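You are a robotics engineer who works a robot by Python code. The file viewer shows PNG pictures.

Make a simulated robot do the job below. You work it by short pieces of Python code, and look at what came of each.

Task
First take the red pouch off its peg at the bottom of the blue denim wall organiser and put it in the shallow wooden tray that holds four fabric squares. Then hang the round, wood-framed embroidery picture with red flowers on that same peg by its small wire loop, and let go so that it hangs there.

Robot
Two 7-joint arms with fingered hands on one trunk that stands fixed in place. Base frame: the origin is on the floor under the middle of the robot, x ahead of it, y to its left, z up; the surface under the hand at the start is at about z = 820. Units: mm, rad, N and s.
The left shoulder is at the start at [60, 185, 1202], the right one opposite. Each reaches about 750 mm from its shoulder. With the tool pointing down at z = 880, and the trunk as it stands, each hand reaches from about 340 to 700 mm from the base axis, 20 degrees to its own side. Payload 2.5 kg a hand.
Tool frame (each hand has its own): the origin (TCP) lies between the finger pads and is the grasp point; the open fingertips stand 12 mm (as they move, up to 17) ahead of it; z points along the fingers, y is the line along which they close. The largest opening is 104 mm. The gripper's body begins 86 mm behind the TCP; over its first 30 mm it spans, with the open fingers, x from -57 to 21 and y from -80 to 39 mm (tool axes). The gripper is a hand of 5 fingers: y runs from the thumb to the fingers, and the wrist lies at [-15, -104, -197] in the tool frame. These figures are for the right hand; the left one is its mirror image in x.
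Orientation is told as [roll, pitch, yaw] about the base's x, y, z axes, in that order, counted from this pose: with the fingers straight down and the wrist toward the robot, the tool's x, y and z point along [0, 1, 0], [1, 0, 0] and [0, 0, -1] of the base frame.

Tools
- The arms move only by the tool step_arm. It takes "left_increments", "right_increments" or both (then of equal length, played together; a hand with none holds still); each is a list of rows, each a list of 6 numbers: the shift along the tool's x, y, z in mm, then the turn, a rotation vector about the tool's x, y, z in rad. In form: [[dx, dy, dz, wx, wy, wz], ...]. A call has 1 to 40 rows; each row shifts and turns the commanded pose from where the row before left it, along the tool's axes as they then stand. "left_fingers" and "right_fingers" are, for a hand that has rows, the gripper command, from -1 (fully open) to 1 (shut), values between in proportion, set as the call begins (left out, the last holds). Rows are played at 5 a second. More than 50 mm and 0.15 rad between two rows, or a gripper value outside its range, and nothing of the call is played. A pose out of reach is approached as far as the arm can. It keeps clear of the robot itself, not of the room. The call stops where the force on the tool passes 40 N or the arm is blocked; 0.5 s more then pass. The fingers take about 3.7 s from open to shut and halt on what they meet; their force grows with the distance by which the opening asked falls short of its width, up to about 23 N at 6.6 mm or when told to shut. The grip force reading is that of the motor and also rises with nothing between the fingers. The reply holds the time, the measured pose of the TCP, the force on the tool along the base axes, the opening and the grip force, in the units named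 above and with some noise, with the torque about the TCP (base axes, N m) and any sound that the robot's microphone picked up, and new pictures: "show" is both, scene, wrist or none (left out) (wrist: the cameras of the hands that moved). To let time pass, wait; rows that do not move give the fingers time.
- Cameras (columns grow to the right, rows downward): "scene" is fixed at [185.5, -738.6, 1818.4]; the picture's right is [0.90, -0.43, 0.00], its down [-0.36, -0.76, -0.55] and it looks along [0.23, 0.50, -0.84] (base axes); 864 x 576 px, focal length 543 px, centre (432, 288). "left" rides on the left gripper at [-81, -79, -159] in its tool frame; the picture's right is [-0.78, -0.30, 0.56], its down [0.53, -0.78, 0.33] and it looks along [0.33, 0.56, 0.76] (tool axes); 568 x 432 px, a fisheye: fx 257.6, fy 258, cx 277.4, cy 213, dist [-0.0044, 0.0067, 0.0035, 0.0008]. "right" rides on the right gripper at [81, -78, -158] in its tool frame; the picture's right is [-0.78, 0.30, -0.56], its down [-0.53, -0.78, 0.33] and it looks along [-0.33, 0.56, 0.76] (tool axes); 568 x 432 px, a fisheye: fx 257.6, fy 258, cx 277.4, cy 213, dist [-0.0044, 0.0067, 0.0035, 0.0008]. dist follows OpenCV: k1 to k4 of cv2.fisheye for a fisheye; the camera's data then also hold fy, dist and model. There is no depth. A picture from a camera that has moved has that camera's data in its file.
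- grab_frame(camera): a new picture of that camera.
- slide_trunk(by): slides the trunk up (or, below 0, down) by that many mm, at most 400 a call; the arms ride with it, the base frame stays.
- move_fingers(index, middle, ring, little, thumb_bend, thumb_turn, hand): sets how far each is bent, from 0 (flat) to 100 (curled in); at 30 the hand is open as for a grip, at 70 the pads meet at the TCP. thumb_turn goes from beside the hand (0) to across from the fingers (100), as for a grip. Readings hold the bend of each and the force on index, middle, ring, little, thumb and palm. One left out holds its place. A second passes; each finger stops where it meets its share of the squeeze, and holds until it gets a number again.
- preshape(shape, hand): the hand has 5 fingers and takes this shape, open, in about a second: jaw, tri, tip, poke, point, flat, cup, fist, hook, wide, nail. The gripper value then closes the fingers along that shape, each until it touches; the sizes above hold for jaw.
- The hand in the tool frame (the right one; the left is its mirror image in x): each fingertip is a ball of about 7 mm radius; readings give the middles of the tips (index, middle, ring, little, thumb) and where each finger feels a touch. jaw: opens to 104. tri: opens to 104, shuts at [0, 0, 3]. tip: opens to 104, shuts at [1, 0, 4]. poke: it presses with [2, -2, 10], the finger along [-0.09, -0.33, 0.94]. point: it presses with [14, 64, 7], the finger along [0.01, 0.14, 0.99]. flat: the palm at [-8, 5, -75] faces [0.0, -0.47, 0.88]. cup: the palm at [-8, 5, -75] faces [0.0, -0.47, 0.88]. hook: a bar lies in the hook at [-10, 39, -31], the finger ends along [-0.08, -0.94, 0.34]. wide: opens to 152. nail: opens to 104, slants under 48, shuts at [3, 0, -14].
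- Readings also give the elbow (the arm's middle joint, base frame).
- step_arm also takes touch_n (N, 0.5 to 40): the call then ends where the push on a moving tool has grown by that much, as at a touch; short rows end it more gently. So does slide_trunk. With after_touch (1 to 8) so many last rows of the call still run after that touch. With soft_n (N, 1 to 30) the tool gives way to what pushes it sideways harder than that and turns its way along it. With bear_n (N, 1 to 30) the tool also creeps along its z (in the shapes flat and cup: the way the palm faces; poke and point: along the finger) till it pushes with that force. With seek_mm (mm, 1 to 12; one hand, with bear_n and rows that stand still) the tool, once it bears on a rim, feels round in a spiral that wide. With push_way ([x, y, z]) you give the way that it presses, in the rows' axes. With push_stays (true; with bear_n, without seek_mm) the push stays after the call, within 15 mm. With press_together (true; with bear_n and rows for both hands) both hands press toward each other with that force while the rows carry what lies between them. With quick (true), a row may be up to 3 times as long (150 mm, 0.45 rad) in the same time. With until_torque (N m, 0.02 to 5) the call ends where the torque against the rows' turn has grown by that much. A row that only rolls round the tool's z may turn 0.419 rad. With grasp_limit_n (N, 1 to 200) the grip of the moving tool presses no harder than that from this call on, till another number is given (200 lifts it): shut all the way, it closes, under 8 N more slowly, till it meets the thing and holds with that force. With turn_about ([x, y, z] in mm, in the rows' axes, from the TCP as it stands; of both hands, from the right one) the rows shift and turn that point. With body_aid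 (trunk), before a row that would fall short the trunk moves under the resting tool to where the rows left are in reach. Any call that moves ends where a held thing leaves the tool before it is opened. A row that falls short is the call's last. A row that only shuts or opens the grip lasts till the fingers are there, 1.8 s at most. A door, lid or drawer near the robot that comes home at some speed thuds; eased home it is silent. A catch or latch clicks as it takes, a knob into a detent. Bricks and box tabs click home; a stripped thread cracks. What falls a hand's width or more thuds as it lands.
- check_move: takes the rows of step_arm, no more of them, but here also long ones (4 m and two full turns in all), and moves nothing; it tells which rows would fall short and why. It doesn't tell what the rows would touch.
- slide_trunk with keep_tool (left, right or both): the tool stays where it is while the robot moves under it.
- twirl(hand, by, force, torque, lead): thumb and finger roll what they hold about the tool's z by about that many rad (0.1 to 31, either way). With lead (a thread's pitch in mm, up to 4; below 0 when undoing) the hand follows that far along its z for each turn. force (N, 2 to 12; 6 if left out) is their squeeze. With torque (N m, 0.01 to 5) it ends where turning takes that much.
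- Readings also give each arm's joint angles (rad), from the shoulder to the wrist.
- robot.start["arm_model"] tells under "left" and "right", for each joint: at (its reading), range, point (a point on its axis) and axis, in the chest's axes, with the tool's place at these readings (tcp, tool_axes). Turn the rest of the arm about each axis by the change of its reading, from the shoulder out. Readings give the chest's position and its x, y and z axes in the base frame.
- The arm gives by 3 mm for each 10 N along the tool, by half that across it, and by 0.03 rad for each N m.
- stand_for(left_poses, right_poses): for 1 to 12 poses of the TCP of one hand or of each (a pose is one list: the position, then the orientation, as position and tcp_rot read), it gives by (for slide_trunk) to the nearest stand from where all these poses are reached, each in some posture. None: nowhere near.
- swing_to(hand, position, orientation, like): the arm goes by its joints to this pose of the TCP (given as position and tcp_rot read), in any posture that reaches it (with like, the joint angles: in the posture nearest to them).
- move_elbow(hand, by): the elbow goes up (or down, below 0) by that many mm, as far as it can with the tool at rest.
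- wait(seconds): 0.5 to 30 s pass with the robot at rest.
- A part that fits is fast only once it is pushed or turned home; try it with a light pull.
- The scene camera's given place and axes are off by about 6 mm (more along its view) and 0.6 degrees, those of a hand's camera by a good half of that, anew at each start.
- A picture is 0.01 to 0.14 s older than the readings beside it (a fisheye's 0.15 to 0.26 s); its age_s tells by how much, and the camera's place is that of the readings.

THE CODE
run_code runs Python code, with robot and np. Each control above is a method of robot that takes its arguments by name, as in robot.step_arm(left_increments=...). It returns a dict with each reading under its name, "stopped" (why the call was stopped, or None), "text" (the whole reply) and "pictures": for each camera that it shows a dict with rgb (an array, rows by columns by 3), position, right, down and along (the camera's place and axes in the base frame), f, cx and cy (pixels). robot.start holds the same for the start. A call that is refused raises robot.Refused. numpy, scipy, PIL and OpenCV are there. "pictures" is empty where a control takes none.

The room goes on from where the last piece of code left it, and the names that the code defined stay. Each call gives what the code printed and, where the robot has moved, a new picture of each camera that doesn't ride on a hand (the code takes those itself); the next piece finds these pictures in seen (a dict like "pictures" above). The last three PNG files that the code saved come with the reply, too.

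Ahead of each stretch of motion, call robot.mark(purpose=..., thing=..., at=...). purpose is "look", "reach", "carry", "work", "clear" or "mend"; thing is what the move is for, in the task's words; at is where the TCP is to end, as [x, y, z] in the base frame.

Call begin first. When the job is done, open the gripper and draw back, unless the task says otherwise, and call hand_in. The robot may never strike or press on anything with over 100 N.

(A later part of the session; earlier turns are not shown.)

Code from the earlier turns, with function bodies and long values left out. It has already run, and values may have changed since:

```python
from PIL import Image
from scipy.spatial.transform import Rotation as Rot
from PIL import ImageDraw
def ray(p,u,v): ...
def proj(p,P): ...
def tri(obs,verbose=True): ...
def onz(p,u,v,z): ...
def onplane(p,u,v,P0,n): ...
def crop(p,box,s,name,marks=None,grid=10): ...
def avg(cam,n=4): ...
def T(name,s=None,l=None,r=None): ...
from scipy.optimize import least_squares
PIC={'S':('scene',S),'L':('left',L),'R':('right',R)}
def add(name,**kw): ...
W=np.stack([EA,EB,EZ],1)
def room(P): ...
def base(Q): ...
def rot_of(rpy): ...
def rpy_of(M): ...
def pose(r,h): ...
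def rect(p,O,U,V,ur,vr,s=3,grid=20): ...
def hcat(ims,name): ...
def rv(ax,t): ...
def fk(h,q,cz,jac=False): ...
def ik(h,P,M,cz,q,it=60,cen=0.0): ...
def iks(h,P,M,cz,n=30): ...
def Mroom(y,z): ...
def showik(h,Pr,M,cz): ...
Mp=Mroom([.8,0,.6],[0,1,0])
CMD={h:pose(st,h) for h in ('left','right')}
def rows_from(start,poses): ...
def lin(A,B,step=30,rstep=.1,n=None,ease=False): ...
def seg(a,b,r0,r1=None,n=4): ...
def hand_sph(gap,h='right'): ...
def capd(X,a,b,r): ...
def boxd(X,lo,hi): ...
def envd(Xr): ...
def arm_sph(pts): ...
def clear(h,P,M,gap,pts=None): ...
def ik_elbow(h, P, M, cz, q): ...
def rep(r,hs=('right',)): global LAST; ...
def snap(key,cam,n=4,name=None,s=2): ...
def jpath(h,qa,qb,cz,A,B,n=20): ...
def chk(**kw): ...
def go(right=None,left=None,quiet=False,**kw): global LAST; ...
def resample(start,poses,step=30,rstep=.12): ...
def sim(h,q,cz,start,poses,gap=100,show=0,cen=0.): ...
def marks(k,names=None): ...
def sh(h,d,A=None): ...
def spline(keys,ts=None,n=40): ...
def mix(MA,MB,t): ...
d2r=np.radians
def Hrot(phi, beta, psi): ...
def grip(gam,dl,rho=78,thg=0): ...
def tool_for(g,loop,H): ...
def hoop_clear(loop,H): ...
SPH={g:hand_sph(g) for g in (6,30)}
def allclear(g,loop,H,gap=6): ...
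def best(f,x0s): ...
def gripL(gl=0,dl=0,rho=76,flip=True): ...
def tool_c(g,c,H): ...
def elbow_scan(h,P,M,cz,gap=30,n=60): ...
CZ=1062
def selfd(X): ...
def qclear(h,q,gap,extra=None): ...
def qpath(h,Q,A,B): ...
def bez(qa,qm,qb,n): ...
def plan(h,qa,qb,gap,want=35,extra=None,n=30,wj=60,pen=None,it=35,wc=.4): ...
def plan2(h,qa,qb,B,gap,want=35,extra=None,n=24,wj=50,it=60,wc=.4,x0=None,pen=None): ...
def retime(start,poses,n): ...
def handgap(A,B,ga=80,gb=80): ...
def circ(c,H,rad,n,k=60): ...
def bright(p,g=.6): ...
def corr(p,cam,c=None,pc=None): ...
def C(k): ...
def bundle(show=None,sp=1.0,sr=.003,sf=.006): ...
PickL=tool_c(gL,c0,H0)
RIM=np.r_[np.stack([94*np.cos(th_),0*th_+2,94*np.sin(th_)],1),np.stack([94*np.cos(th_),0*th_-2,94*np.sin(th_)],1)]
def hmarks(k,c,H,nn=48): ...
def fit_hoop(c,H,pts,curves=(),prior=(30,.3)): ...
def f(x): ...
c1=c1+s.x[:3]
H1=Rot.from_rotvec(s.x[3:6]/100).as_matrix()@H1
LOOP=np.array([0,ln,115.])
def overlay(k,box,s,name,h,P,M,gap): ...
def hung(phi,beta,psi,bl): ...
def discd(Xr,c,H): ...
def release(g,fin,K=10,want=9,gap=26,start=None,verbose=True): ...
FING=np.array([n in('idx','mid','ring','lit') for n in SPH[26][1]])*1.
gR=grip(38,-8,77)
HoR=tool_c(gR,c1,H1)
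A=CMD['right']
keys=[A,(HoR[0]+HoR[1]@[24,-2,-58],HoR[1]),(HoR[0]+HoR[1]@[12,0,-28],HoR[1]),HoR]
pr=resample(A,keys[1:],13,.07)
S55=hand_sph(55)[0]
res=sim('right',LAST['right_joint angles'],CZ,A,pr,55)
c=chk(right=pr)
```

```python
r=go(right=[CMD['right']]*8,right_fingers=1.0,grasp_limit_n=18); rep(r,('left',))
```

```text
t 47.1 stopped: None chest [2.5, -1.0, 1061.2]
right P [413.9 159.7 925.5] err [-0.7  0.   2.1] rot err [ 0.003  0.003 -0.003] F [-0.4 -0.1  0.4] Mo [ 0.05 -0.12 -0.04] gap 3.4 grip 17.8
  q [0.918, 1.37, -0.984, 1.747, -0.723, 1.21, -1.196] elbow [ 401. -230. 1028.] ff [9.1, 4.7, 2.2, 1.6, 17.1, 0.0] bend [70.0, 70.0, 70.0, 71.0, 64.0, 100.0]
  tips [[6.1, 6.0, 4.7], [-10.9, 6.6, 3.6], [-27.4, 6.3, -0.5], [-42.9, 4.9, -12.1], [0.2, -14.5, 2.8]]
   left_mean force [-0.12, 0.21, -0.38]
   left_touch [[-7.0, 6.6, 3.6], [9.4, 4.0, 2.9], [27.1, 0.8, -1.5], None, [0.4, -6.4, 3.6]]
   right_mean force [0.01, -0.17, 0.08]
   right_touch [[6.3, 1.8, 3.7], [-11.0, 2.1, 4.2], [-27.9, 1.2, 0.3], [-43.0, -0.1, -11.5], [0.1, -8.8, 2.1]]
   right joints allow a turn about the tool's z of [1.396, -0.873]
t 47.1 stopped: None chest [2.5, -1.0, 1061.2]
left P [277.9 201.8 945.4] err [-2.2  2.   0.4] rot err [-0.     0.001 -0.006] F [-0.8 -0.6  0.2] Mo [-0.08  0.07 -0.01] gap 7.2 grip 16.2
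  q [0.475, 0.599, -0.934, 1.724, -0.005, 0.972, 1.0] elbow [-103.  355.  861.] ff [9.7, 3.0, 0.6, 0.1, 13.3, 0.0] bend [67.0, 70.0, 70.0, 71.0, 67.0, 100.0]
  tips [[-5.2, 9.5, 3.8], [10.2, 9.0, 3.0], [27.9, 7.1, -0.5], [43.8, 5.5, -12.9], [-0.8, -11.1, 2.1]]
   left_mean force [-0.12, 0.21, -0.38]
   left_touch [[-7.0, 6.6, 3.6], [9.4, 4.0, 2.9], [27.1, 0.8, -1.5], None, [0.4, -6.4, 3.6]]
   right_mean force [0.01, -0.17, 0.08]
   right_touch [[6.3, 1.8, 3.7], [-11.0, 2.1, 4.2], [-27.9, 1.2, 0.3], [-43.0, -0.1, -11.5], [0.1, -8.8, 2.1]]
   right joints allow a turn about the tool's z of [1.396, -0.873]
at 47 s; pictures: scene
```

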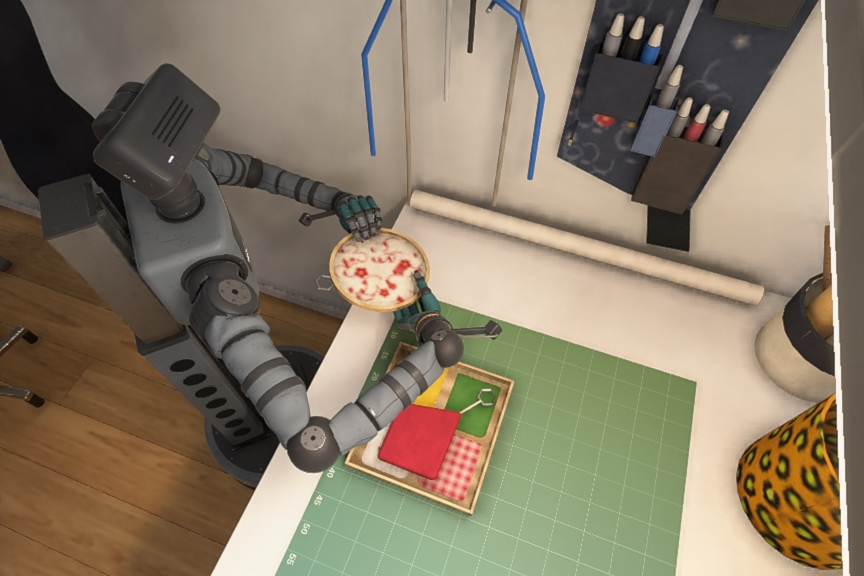

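```python
A=CMD['left']; Ml=mix(PickL[1],A[1],.55)
keys=[A,(A[0]+base([-28,18,0]),mix(PickL[1],A[1],.9)),(base([195,225,942]),Ml)]
pl=resample(A,spline(keys,[0,.4,1]),16,.07)
S45=hand_sph(45,'left')[0]; print([round((discd(room(p+S45[:,:3]@m.T),c1,H1)-S45[:,3]).min()) for p,m in pl])
res=sim('left',LAST['left_joint angles'],CZ,A,pl,45); print(res); c=chk(left=pl)
if 'every row' in c['text'] and res[1][0]>25:
    robot.mark(purpose='clear',thing='embroidery picture',at=list(pl[-1][0]))
    r=go(left=[A],left_fingers=0.1)
    r=go(left=pl); rep(r,('right',))
    snap('L12','left');snap('R12','right');snap('S12','scene')
    crop(bright(PIC['L12'][1]),(280,165,470,325),6,'a.png')
    crop(PIC['R12'][1],(180,200,400,370),5,'b.png',marks=hmarks('R12',c1,H1))
    crop(PIC['S12'][1],(305,210,445,330),8,'c.png')
```

```text
[14, 13, 18, 26, 34, 44, 54]
(array([-0.093,  0.901, -0.609,  2.129,  0.18 ,  0.862,  0.578]), (np.float64(62.4), 'lit', 'blueL'), np.float64(0.0), array([-232.,  318.,  884.]))
every row is in reach
t 48.8 stopped: None chest [2.5, -1.0, 1061.2]
left P [278.  201.7 945.5] err [-2.1  1.9  0.5] rot err [-0.001 -0.001 -0.002] F [-0.1  0.4  0.1] Mo [0.01 0.02 0.01] gap 44.7 grip 0.0
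  q [0.476, 0.599, -0.934, 1.723, -0.007, 0.974, 0.998] elbow [-103.  355.  861.] ff [0.0, 0.0, 0.0, 0.0, 0.0, 0.0] bend [51.0, 52.0, 52.0, 52.0, 54.0, 100.0]
  tips [[-5.6, 31.3, 3.9], [11.3, 29.9, 3.7], [28.4, 30.9, 0.0], [42.2, 32.4, -12.0], [0.6, -31.2, 2.6]]
   left_mean force [-0.23, 0.21, 0.1]
   right_mean force [0.01, 0.0, -0.19]
   right_touch [[5.8, 2.8, 3.6], [-10.8, 1.4, 4.8], [-27.5, 0.4, 0.3], [-42.9, -0.6, -11.4], [1.2, -10.0, 2.3]]
   left joints allow a turn about the tool's z of [6.283, -4.538]
t 50.8 stopped: None chest [2.8, -1.6, 1062.8]
left P [192.6 225.8 941.7] err [-2.4  0.8 -0.3] rot err [ 0.003 -0.001 -0.   ] F [ 0.4 -0.1  0.5] Mo [-0.01  0.01  0.03] gap 45.1 grip 0.1
  q [-0.084, 0.895, -0.614, 2.126, 0.173, 0.859, 0.581] elbow [-233.  318.  883.] ff [0.1, 0.0, 0.1, 0.0, 0.1, 0.0] bend [51.0, 52.0, 52.0, 52.0, 54.0, 100.0]
  tips [[-5.6, 31.3, 3.9], [11.3, 29.9, 3.7], [28.4, 30.9, 0.0], [42.3, 33.0, -11.6], [0.6, -31.2, 2.6]]
   right_touch [[6.2, 2.0, 4.2], [-10.7, 1.1, 4.0], [-27.3, 0.0, 0.4], [-43.1, -0.7, -12.1], [1.5, -8.9, 1.9]]
   left joints allow a turn about the tool's z of [2.618, -1.047]
t 50.8 stopped: None chest [2.8, -1.6, 1062.8]
right P [413.7 159.7 923.8] err [-0.8  0.   0.4] rot err [ 0.001  0.002 -0.004] F [ 0.3 -0.1 -0.3] Mo [-0.01 -0.04 -0.01] gap 3.5 grip 17.9
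  q [0.92, 1.367, -0.984, 1.742, -0.723, 1.215, -1.194] elbow [ 403. -228. 1025.] ff [10.2, 4.8, 1.6, 0.6, 16.6, 0.1] bend [70.0, 70.0, 71.0, 71.0, 65.0, 100.0]
  tips [[6.1, 6.0, 4.7], [-10.6, 6.3, 4.1], [-26.5, 6.3, 0.1], [-43.6, 4.1, -12.7], [0.2, -14.5, 2.8]]
   right_touch [[6.2, 2.0, 4.2], [-10.7, 1.1, 4.0], [-27.3, 0.0, 0.4], [-43.1, -0.7, -12.1], [1.5, -8.9, 1.9]]
   left joints allow a turn about the tool's z of [2.618, -1.047]
at 51 s; pictures: scene, a.png, b.png, c.png
```

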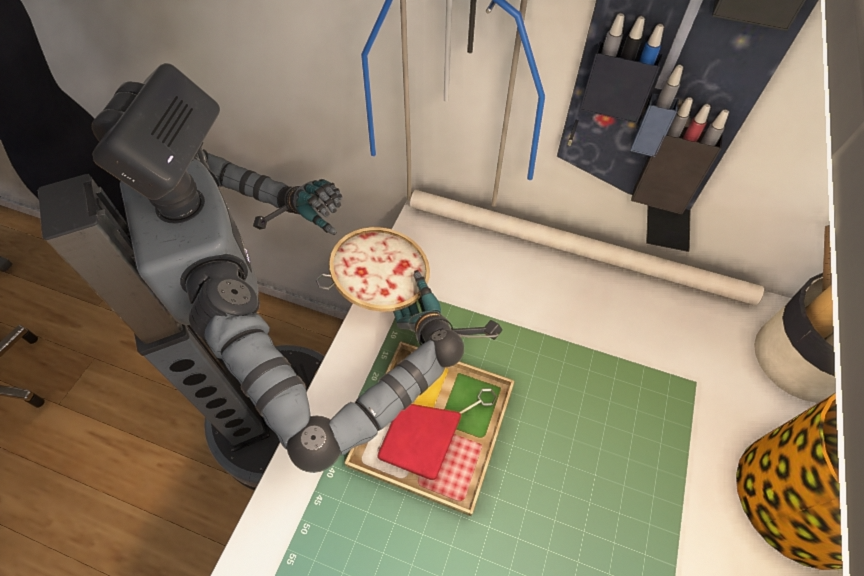

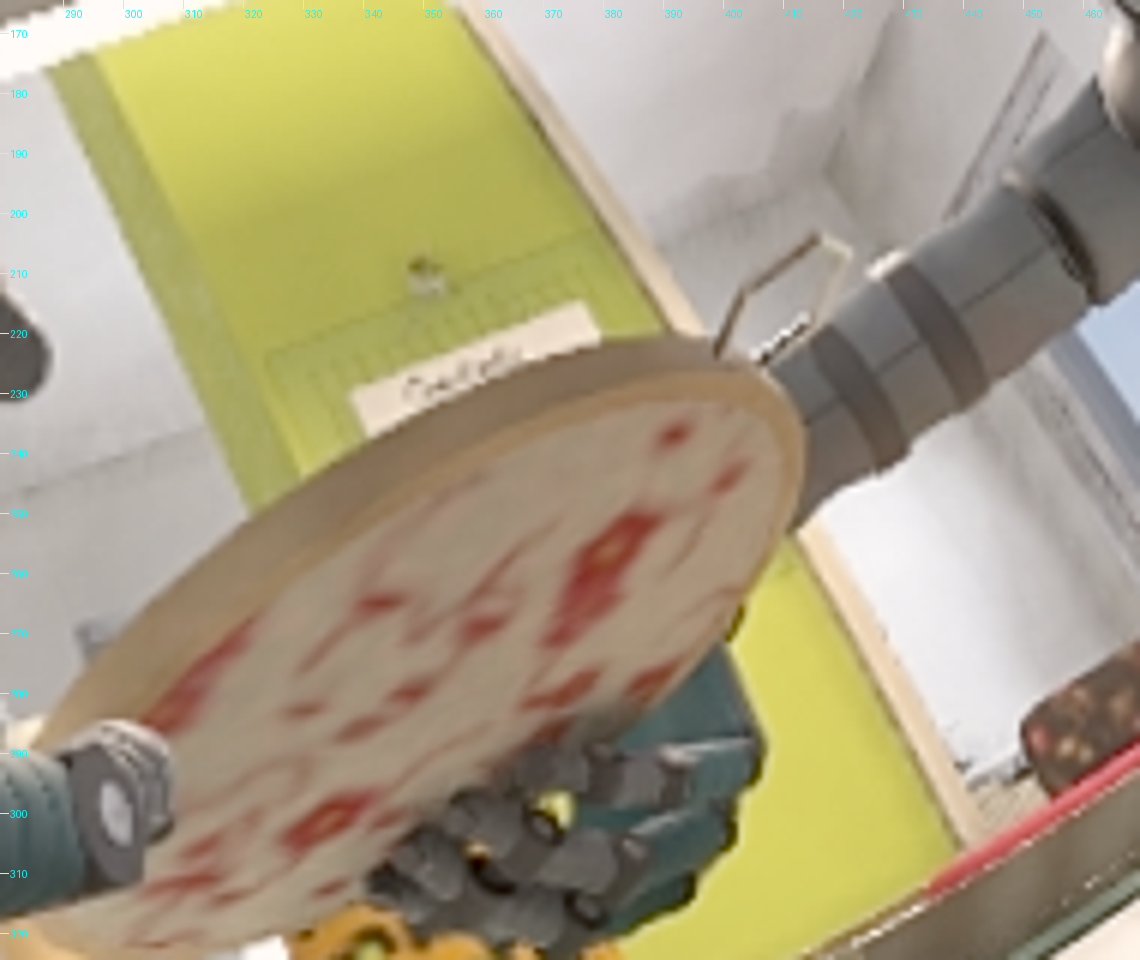

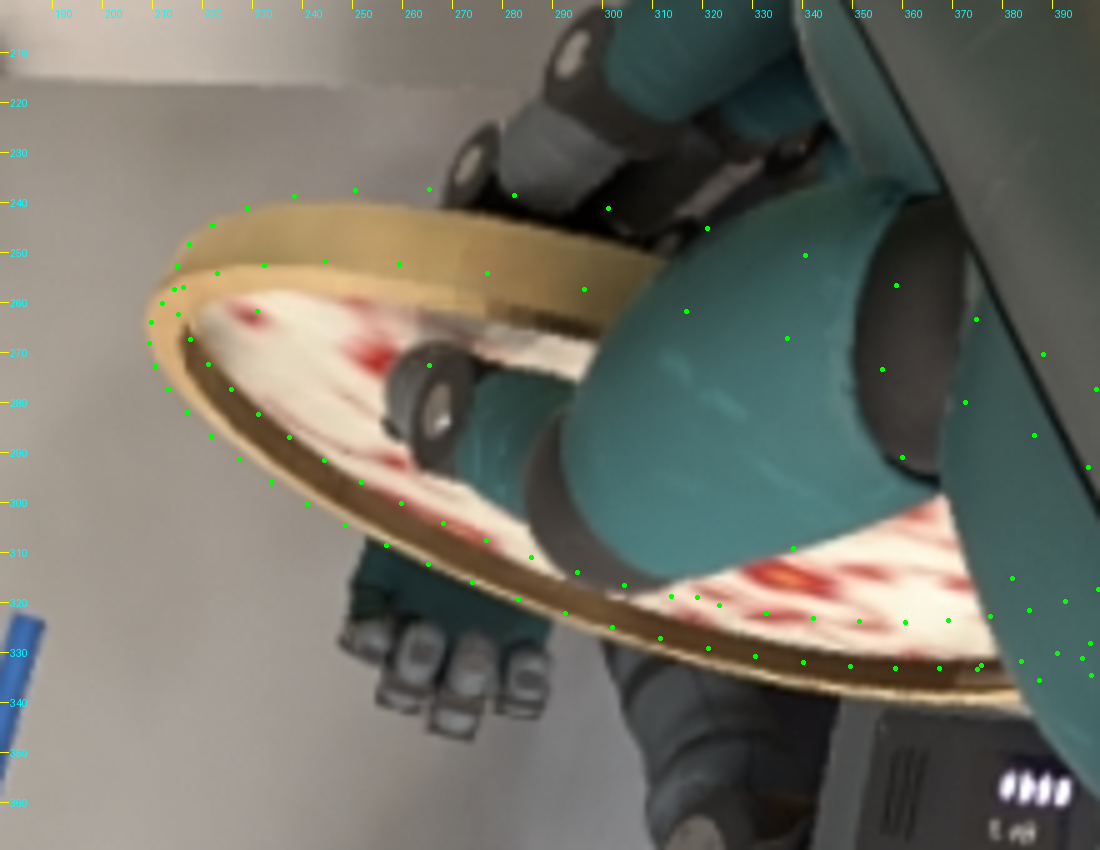

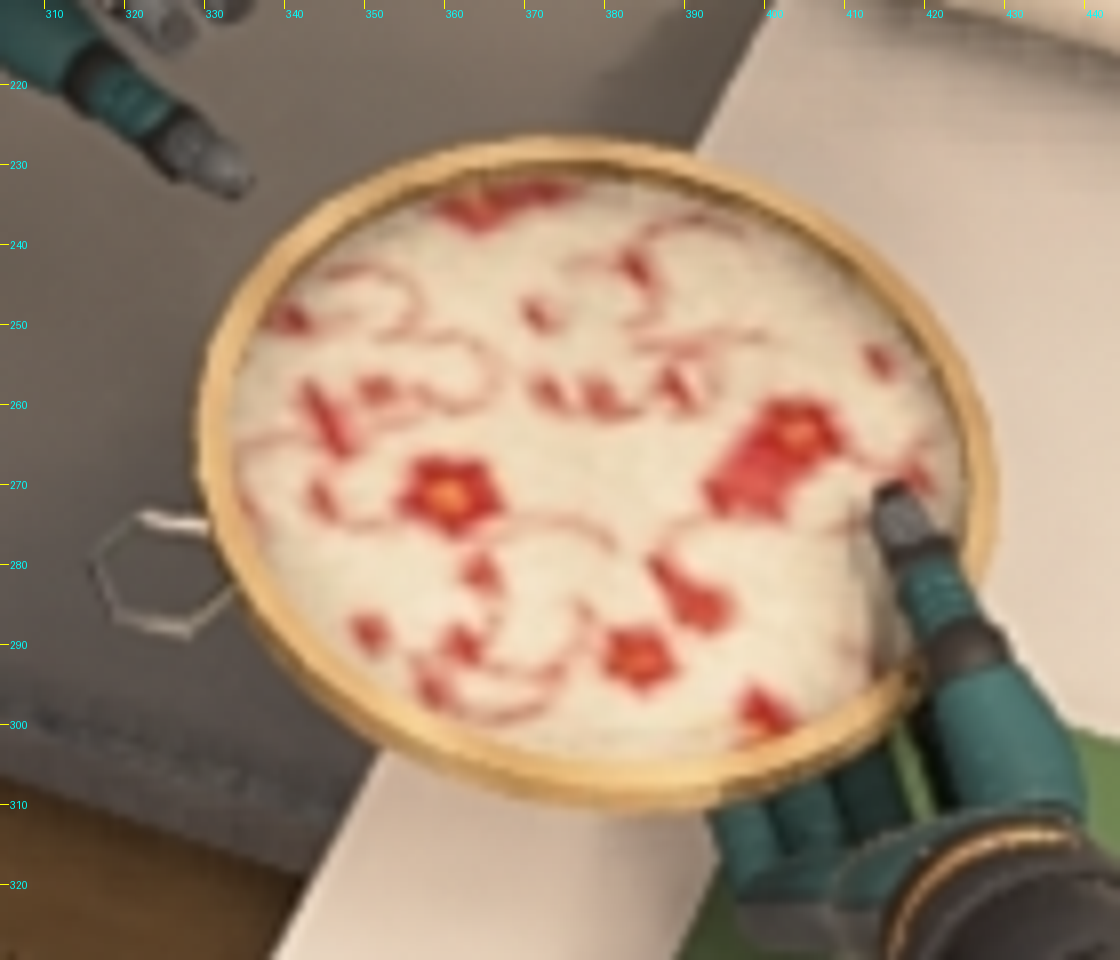

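```python
c2,H2=fit_hoop(c1,H1,{'S12':dict(fl1=(360.8,271.2),fl2=(384.2,291.8),fl3=(404.4,263.4),dot=(414.4,254.6),dot2=(350.7,288.8),dot3=(341,249.3),lv1=(322.5,274),lv2=(316,279.7),lv3=(319.3,287.3),lv4=(328,288.3)),
 'L12':dict(lv1=(403.3,212.5),lv2=(415.3,203.8),lv3=(421,206.5),lv4=(414,218.3)),'R12':dict(fl1=(336,314.7),dot=(229,262.3))},
 [('R12',99.5,5.3,[(230,241),(250,240),(290,245.5)]),('R12',99.5,-5.3,[(208.5,266),(250,304),(300,325),(370,340),(235,252.5)])])
P,M=pose(LAST,'right'); gR=(H2.T@(room(P)-c2),H2.T@W.T@M); print(c2,gR[0],np.degrees(Rot.from_matrix(gR[1]@grip(38,-8)[1].T).as_rotvec()))
print('touches',((room(P+np.array(LAST['right_touch'])@M.T)-c2)@H2).round(1))
print(room(PIC['L12'][1]['position']))
crop(PIC['L12'][1],(0,0,568,432),2,'a.png',marks=marks('L12',['tiptop','pegroot','blue_end']),grid=50)
def f1(x):
    H=Hrot(*x); tilt=np.degrees(np.arccos(H[1,1])); return -3*min(12,min(allclear(gR,[625,b,1150],H) for b in (380,395,410)))+tilt*.5+.1*x[0]
r1=best(f1,[[32,15,0],[35,5,5]]); print(r1.x,r1.fun)
```

```text
res px [-0.2  0.6  0.4  0.3 -0.4 -0.  -0.5 -0.4 -0.   0.4 -0.7  1.3 -0.5  0.3  0.2 -0.  -0.1 -0.7  0.1 -0.2 -0.5  0.2 -1.5  0.6 -2.   1.  -0.1 -0.3  1.5 -0.6  0.7
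  0.2  0.3  0.1  0.1 -0.  -0.1 -0.9  0.8 -0.1]
[340.64  153.386 940.628] [-49.069   3.345 -56.978] [-2.886  2.541 -2.425]
touches [[-46.    4.9 -63.9]
 [-43.1   4.7 -47.3]
 [-43.7   4.5 -30.2]
 [-53.1   5.1 -12.4]
 [-47.8  -5.7 -58.3]]
[ 15.344 222.668 863.4  ]
[32.981 11.937 -1.089] -26.70894478609789
at 51 s; pictures: a.png
```

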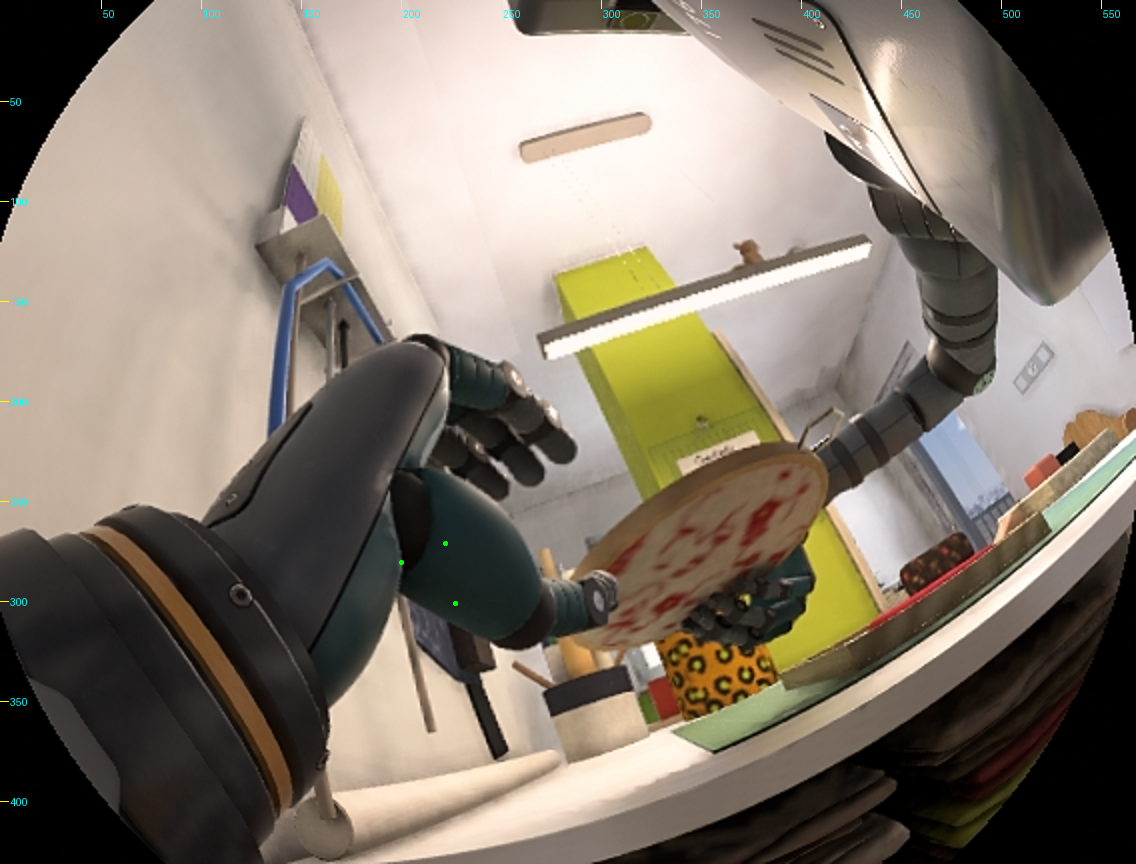

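```python
Ht=Hrot(33,12.5,-1); PreT=tool_for(gR,[625,366,1151],Ht); InT=tool_for(gR,[625,414,1150],Ht)
HS=np.r_[RIM[::6],[LOOP+[0,0,8]],[[0,0,0]],RIM[::12]*.5]; HSt=np.c_[(HS-gR[0])@gR[1],np.r_[np.full(24,7.),12,30,np.full(12,12.)]]
qra=np.array(LAST['right_joint angles']); qrb,e=ik('right',*PreT,CZ,[1.15,.55,-1.3,1.15,-.85,-.65,0],it=200); print(qrb,e)
Qr=plan2('right',qra,qrb,PreT,8,want=30,extra=HSt,wc=.3,it=25,pen=None)
pr=resample(CMD['right'],qpath('right',Qr,CMD['right'],PreT),20,.085); print(len(pr))
print(sim('right',qra,CZ,CMD['right'],pr+[InT],8,show=8))
print([round(envd(room(p+HSt[:,:3]@m.T)).min()-7) for p,m in pr])
print('torsion lever',[round(abs(np.cross(m@(-gR[0]@gR[1]),[0,0,1])@m[:,1])) for p,m in pr])
def viewL(cam,yaw,pit):
    z=np.array([np.cos(d2r(yaw))*np.cos(d2r(pit)),np.sin(d2r(yaw))*np.cos(d2r(pit)),np.sin(d2r(pit))]); M=Mroom([0,0,1],z); return base(cam)-M@[-81,-79,-159],M
def camL(V):
    p=dict(PIC['L12'][1]); p['position']=V[0]+V[1]@[-81,-79,-159]; p['right']=V[1]@[-.78,-.3,.56];p['down']=V[1]@[.53,-.78,.33];p['along']=V[1]@[.33,.56,.76]; return p
VL=viewL([300,165,1095],24,-17); print(room(VL[0]),proj(camL(VL),base([[625,393,1150],[625,430,1150],[625,400,950],[501,418,950],[570,383,1050]])))
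pl=lin(CMD['left'],VL,n=len(pr)-8,ease=True); print(sim('left',LAST['left_joint angles'],CZ,CMD['left'],pl,20,show=8))
pl=[CMD['left']]*8+pl
SL=hand_sph(45,'left')[0]
print([round(min(handgap(a,b,45,8),(np.linalg.norm((a[0]+SL[:,:3]@a[1].T)[:,None]-(b[0]+HSt[:,:3]@b[1].T)[None],axis=2)-SL[:,3:4]-7).min())) for a,b in zip(pl,pr)])
chk(left=pl+[VL],right=pr+[InT]);
```

```text
[ 1.156  0.534 -1.284  1.179 -0.667 -0.77  -0.162] 0.13325970070200244
33
[419. 165. 925.] [ 0.93  1.36 -0.98  1.74 -0.73  1.2  -1.16] elb [ 404. -227. 1028.] (np.float64(46.2), 'lit', 'tray') 0.1
[469. 201. 934.] [ 0.99  1.28 -0.99  1.66 -0.81  1.07 -0.96] elb [ 413. -210. 1021.] (np.float64(65.7), 'idx', 'table') 0.1
[527. 226. 939.] [ 1.02  1.22 -0.99  1.56 -0.88  0.93 -0.86] elb [ 419. -194. 1015.] (np.float64(68.8), 'idx', 'table') 0.1
[588. 241. 943.] [ 1.03  1.15 -1.    1.44 -0.96  0.77 -0.81] elb [ 424. -178. 1008.] (np.float64(68.5), 'idx', 'table') 0.1
[651. 250. 948.] [ 1.04  1.07 -1.01  1.31 -1.03  0.57 -0.78] elb [ 428. -158.  999.] (np.float64(67.2), 'idx', 'table') 0.1
[704. 255. 954.] [ 1.04  0.97 -1.01  1.19 -1.09  0.34 -0.76] elb [ 430. -135.  988.] (np.float64(66.4), 'idx', 'table') 0.1
[736. 262. 963.] [ 1.03  0.86 -1.02  1.09 -1.12  0.08 -0.73] elb [ 429. -107.  975.] (np.float64(67.3), 'idx', 'table') 0.1
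[742. 276. 972.] [ 1.04  0.75 -1.05  1.05 -1.05 -0.17 -0.68] elb [426. -79. 965.] (np.float64(58.6), 'cam', 'tray') 0.1
[731. 292. 978.] [ 1.01  0.65 -1.01  1.06 -0.96 -0.35 -0.65] elb [419. -55. 953.] (np.float64(47.3), 'cam', 'table') 0.1
[714. 307. 981.] [ 0.99  0.56 -0.95  1.09 -0.89 -0.47 -0.6 ] elb [410. -36. 942.] (np.float64(30.3), 'cam', 'table') 0.1
[695. 321. 982.] [ 0.96  0.48 -0.89  1.14 -0.82 -0.57 -0.53] elb [401. -20. 933.] (np.float64(21.2), 'cam', 'table') 0.0
[677. 341. 983.] [ 0.96  0.39 -0.84  1.15 -0.78 -0.63 -0.46] elb [391.   1. 928.] (np.float64(19.5), 'cam', 'table') 0.0
[677. 381. 982.] [ 1.06  0.24 -0.85  0.88 -0.93 -0.57 -0.33] elb [377.  46. 944.] (np.float64(18.6), 'cam', 'table') 0.0
(array([ 1.057,  0.235, -0.852,  0.884, -0.926, -0.573, -0.332]), (np.float64(18.6), 'cam', 'table'), np.float64(0.1), array([377.,  46., 944.]))
[95, 98, 100, 102, 98, 81, 62, 51, 45, 36, 42, 40, 48, 42, 46, 45, 49, 49, 38, 30, 27, 27, 28, 31, 34, 31, 30, 32, 32, 30, 30, 29, 28]
torsion lever [2, 3, 2, 2, 1, 0, 1, 3, 5, 6, 9, 11, 13, 16, 19, 22, 25, 28, 30, 31, 31, 31, 29, 27, 24, 21, 17, 13, 9, 4, 0, 4, 9]
[ 427.062  310.237 1124.061] [[336.028 231.267]
 [320.804 242.098]
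 [393.042 344.198]
 [339.365 395.138]
 [354.302 300.604]]
[201. 227. 947.] [-0.08  0.89 -0.6   2.15  0.18  0.81  0.57] elb [-229.  317.  881.] (np.float64(93.6), 'lit', 'blueL') 0.2
[249. 245. 984.] [-0.01  0.75 -0.54  2.28  0.24  0.41  0.5 ] elb [-201.  309.  857.] (np.float64(64.8), 'lit', 'blueL') 0.0
[ 296.  262. 1021.] [ 0.13  0.51 -0.51  2.35  0.21 -0.03  0.42] elb [-141.  295.  826.] (np.float64(48.1), 'lit', 'blueL') 0.0
[ 344.  280. 1059.] [ 0.3   0.21 -0.52  2.33  0.08 -0.43  0.35] elb [-53. 275. 813.] (np.float64(48.5), 'back', 'blueL') 0.0
[ 391.  297. 1096.] [ 0.49 -0.07 -0.54  2.19 -0.13 -0.7   0.28] elb [ 34. 252. 833.] (np.float64(65.5), 'back', 'blueL') 0.0
[ 427.  310. 1124.] [ 0.63 -0.26 -0.53  2.02 -0.32 -0.81  0.26] elb [ 87. 234. 864.] (np.float64(62.5), 'lit', 'grey') 0.0
(array([ 0.629, -0.264, -0.532,  2.024, -0.323, -0.814,  0.262]), (np.float64(45.8), 'lit', 'blueL'), np.float64(0.2), array([ 87., 234., 864.]))
[57, 67, 83, 97, 112, 123, 135, 149, 162, 176, 190, 204, 219, 234, 250, 264, 275, 284, 289, 290, 285, 268, 251, 235, 220, 206, 193, 182, 172, 162, 154, 146, 138]
every row is in reach
at 51 s; pictures: scene
```

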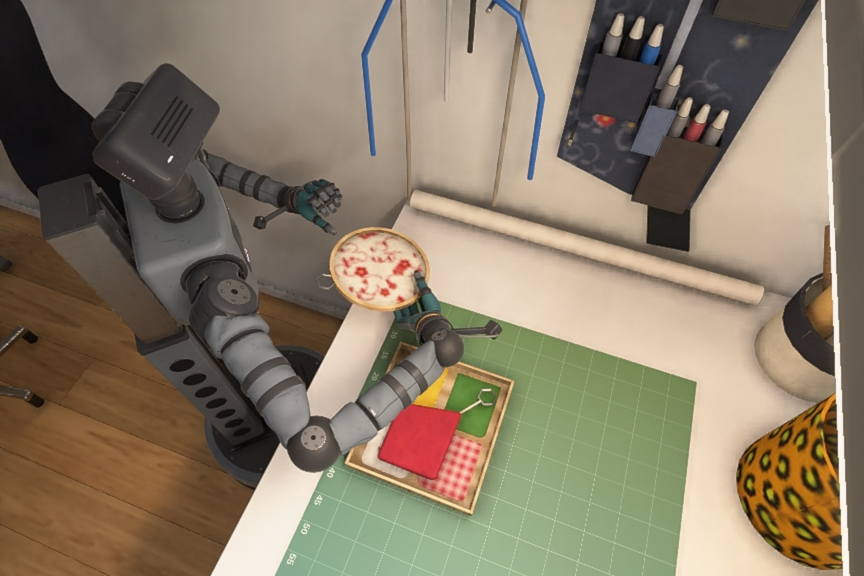

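```python
PreT=tool_for(gR,[626,362,1151],Ht)
pr=resample(CMD['right'],qpath('right',Qr,CMD['right'],PreT),20,.085)
RIMt=(np.r_[RIM,[LOOP+[0,0,8]]]-gR[0])@gR[1]
dp=[round(capd(room(p+RIMt@m.T),(625,395,1150),(625,460,1148),7).min()-6) for p,m in pr]; de=[round(envd(room(p+RIMt@m.T)).min()-6) for p,m in pr]; print(dp,de)
VL=viewL([280,170,1090],21,-17); print(proj(camL(VL),base([[625,393,1150],[625,430,1150]])))
pl=[CMD['left']]*8+lin(CMD['left'],VL,n=len(pr)-8,ease=True); res=sim('left',LAST['left_joint angles'],CZ,CMD['left'],pl,45); print(res)
c=chk(left=pl+[VL],right=pr+[InT])
if 'every row' in c['text'] and min(dp)>14 and min(de)>18 and res[1][0]>25:
    robot.mark(purpose='carry',thing='embroidery picture',at=list(InT[0]))
    r=go(left=pl+[VL],right=pr+[PreT])
    snap('L13','left',name='a.png');snap('R13','right',name='b.png');snap('S13','scene')
    crop(PIC['S13'][1],(510,110,660,260),7,'c.png')
```

```text
[327, 308, 289, 271, 253, 237, 221, 206, 192, 179, 167, 157, 148, 140, 134, 129, 124, 120, 114, 107, 99, 89, 79, 69, 59, 46, 34, 22, 13, 8, 8, 12, 20] [95, 98, 101, 103, 97, 79, 64, 52, 43, 38, 38, 42, 46, 43, 43, 45, 50, 44, 37, 33, 30, 29, 30, 32, 34, 35, 34, 36, 35, 33, 32, 31, 31]
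[[331.867 231.462]
 [316.668 242.139]]
(array([ 0.63 , -0.165, -0.542,  2.09 , -0.229, -0.829,  0.295]), (np.float64(44.1), 'lit', 'blueL'), np.float64(0.2), array([ 71., 254., 859.]))
every row is in reach
at 51 s; pictures: scene
```

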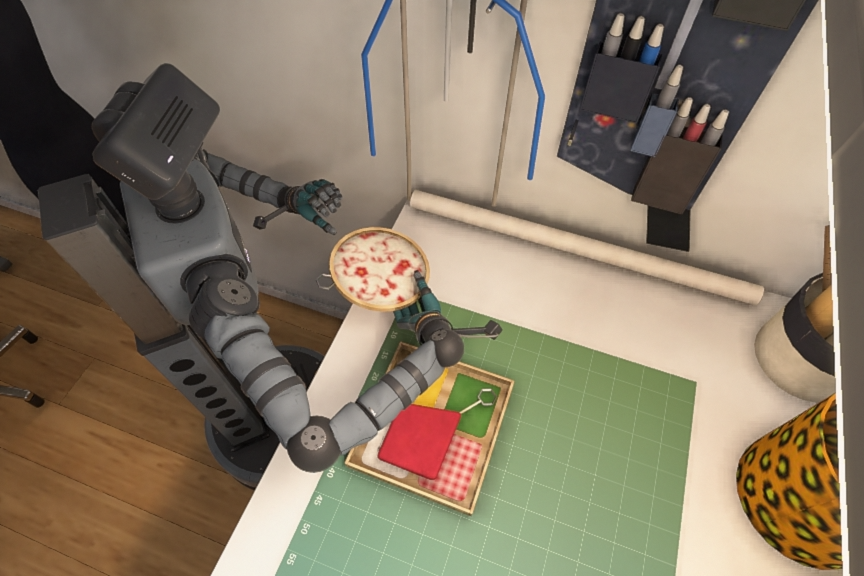

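```python
n=len(pr); wts=np.interp(np.arange(1,n+1),[0,12,24,28,30,n],[0,0,16,19,15,0])
pr2=[(p+base([0,-w,0]),m) for (p,m),w in zip(pr,wts)]
dp=[round(capd(room(p+RIMt@m.T),(625,395,1150),(625,460,1148),7).min()-6) for p,m in pr2]; de=[round(envd(room(p+RIMt@m.T)).min()-6) for p,m in pr2]; print(dp[-10:],min(de))
res2=sim('right',qra,CZ,CMD['right'],pr2+[InT],8); print(res2)
c=chk(left=pl+[VL],right=pr2+[InT])
if 'every row' in c['text'] and min(dp)>14 and min(de)>18 and res2[1][0]>12:
    robot.mark(purpose='carry',thing='embroidery picture',at=list(InT[0]))
    r=go(left=pl+[VL],right=pr2+[PreT])
    snap('L13','left',name='a.png');snap('R13','right',name='b.png');snap('S13','scene')
    crop(PIC['S13'][1],(510,110,660,260),7,'c.png')
```

```text
[70, 61, 48, 37, 29, 22, 19, 17, 17, 20] 31
(array([ 1.047,  0.227, -0.822,  0.884, -0.941, -0.562, -0.347]), (np.float64(18.6), 'cam', 'table'), np.float64(0.1), array([375.,  47., 942.]))
every row is in reach
t 57.9 stopped: None chest [5.3, -1.5, 1062.4]
right P [679.5 329.  981.6] err [ 1.5  0.  -1.4] rot err [ 0.007 -0.001  0.004] F [-0.4  0.2 -0.7] Mo [0.01 0.04 0.01] gap 3.3 grip 17.9
  q [0.852, 0.363, -0.639, 1.22, -0.822, -0.553, -0.59] elbow [378.  -3. 905.] ff [10.4, 4.3, 1.7, 0.4, 16.8, 0.1] bend [70.0, 70.0, 71.0, 71.0, 65.0, 100.0]
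  tips [[5.3, 7.1, 3.9], [-10.6, 6.3, 4.1], [-27.1, 4.5, -0.7], [-43.6, 4.1, -12.7], [0.2, -14.5, 2.8]]
left P [ 413.2  309.2 1118.7] err [-1.3  0.8 -0.4] rot err [-0.001 -0.001 -0.002] F [-0.2 -0.4  0.2] Mo [0.   0.   0.03] gap 45.1 grip 0.0
  q [0.749, 0.007, -0.672, 2.103, -0.312, -0.897, 0.588] elbow [ 57. 303. 876.] ff [0.1, 0.1, 0.0, 0.0, 0.1, 0.0] bend [51.0, 52.0, 52.0, 52.0, 54.0, 100.0]
  tips [[-5.6, 31.3, 3.9], [11.3, 29.9, 3.7], [28.4, 30.9, 0.0], [42.3, 33.0, -11.6], [0.6, -31.2, 2.6]]
   right_touch [[5.5, 2.6, 4.0], [-10.7, 0.7, 4.3], [-26.5, -0.2, 0.3], [-42.1, -0.6, -12.1], [0.4, -8.8, 2.3]]
   left joints allow a turn about the tool's z of [1.396, -0.175]
   right joints allow a turn about the tool's z of [0.175, -1.396]
at 58 s; pictures: scene, a.png, b.png, c.png
```

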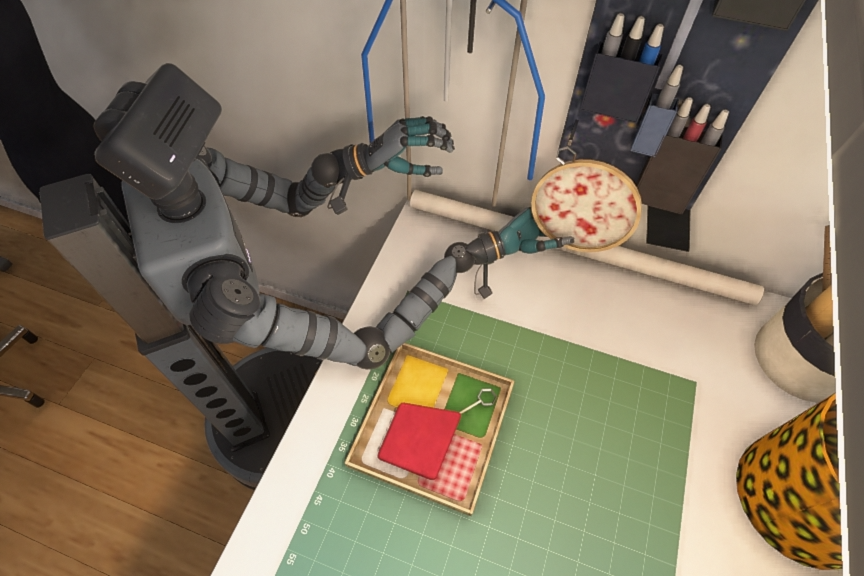

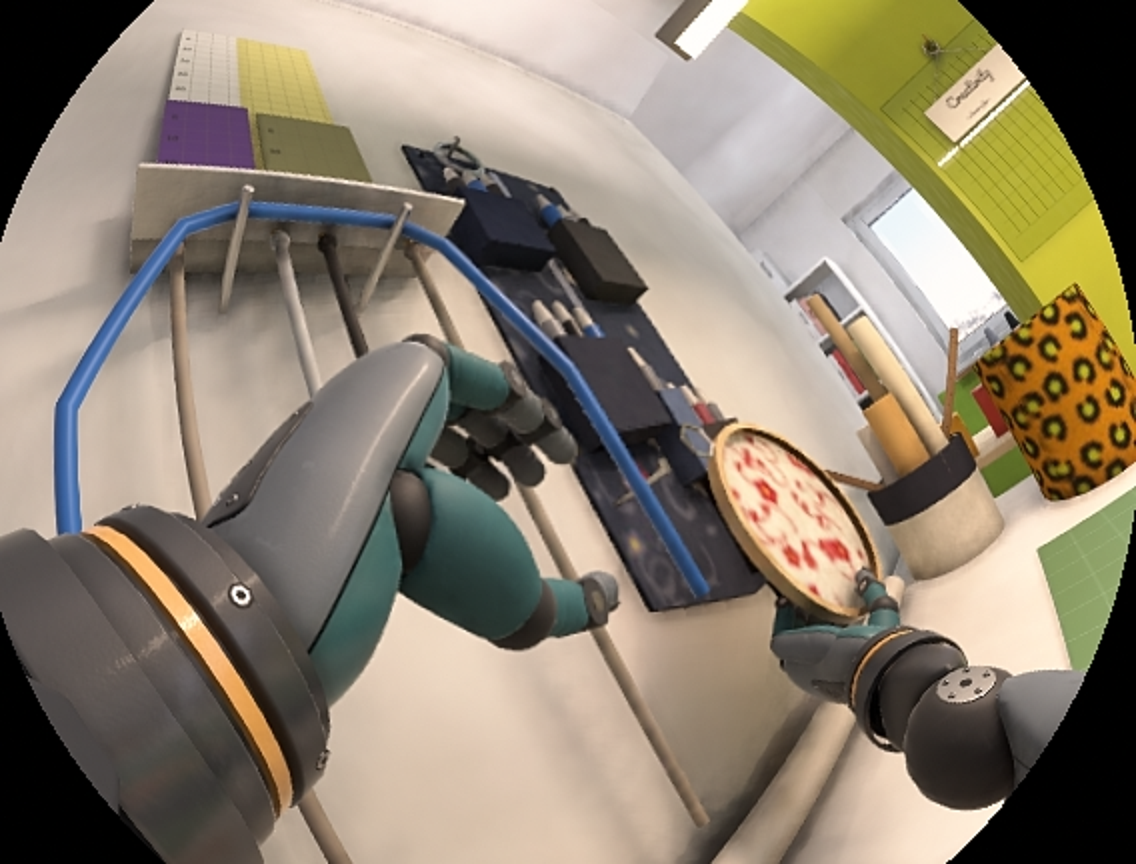

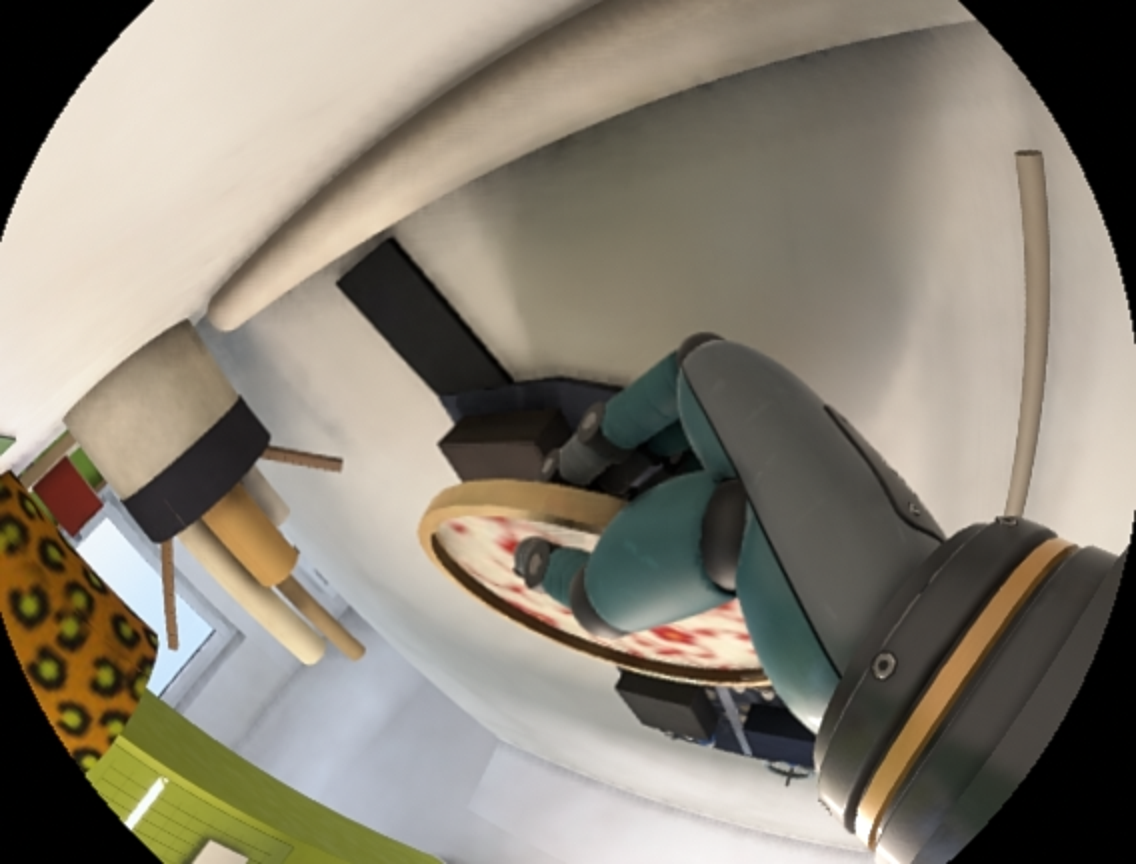

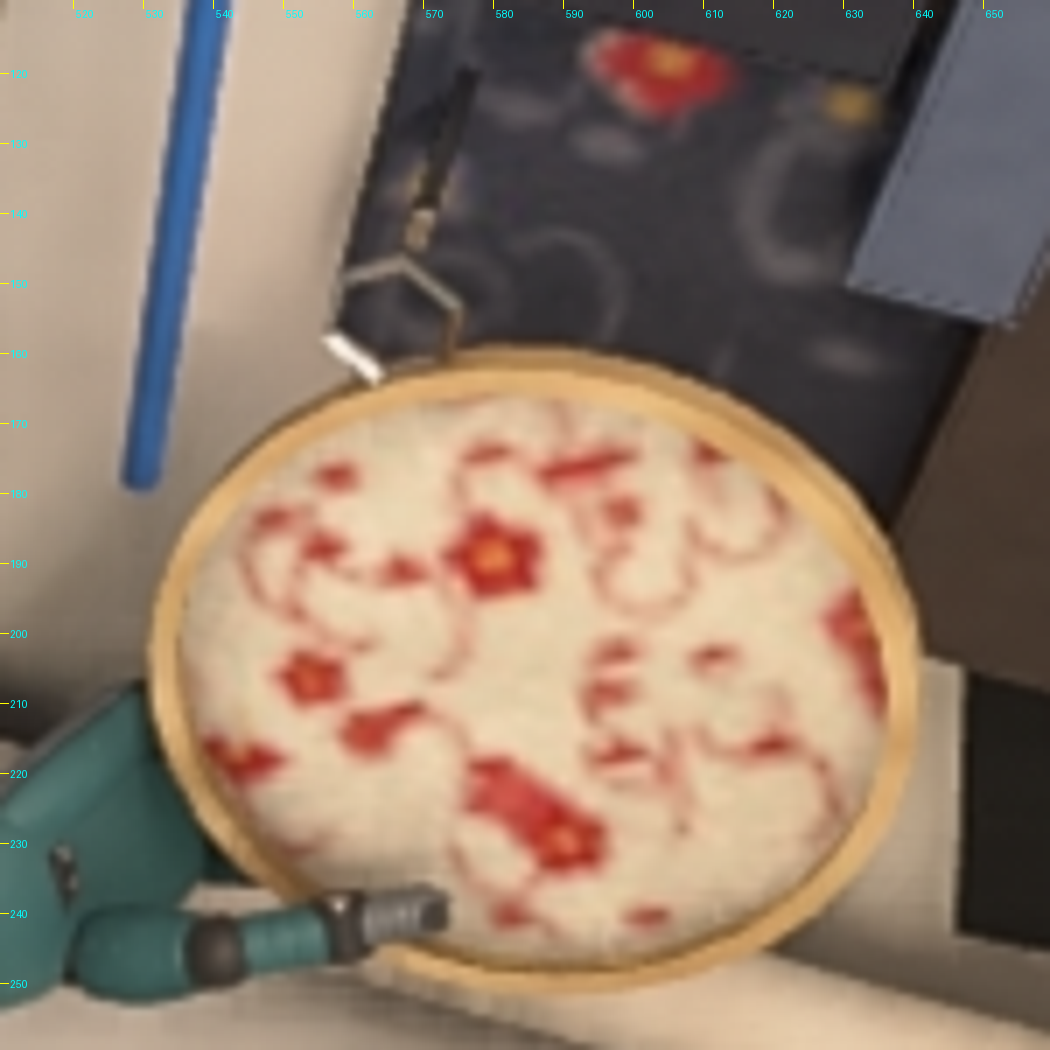

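```python
crop(bright(PIC['L13'][1],.7),(300,195,385,270),13,'a.png',marks=marks('L13',['tiptop','tipbot','pegroot','flower','pk1_bl','pk1_br','pk2_bl']),grid=5)
crop(bright(PIC['L13'][1],.7),(300,200,450,330),8,'b.png',marks=marks('L13',['blue_end','orgc','yflower']))
crop(bright(PIC['S13'][1],.7),(548,128,588,172),22,'c.png',marks=marks('S13',['tiptop','tipbot']),grid=5)
```

```text
at 58 s; pictures: a.png, b.png, c.png
```

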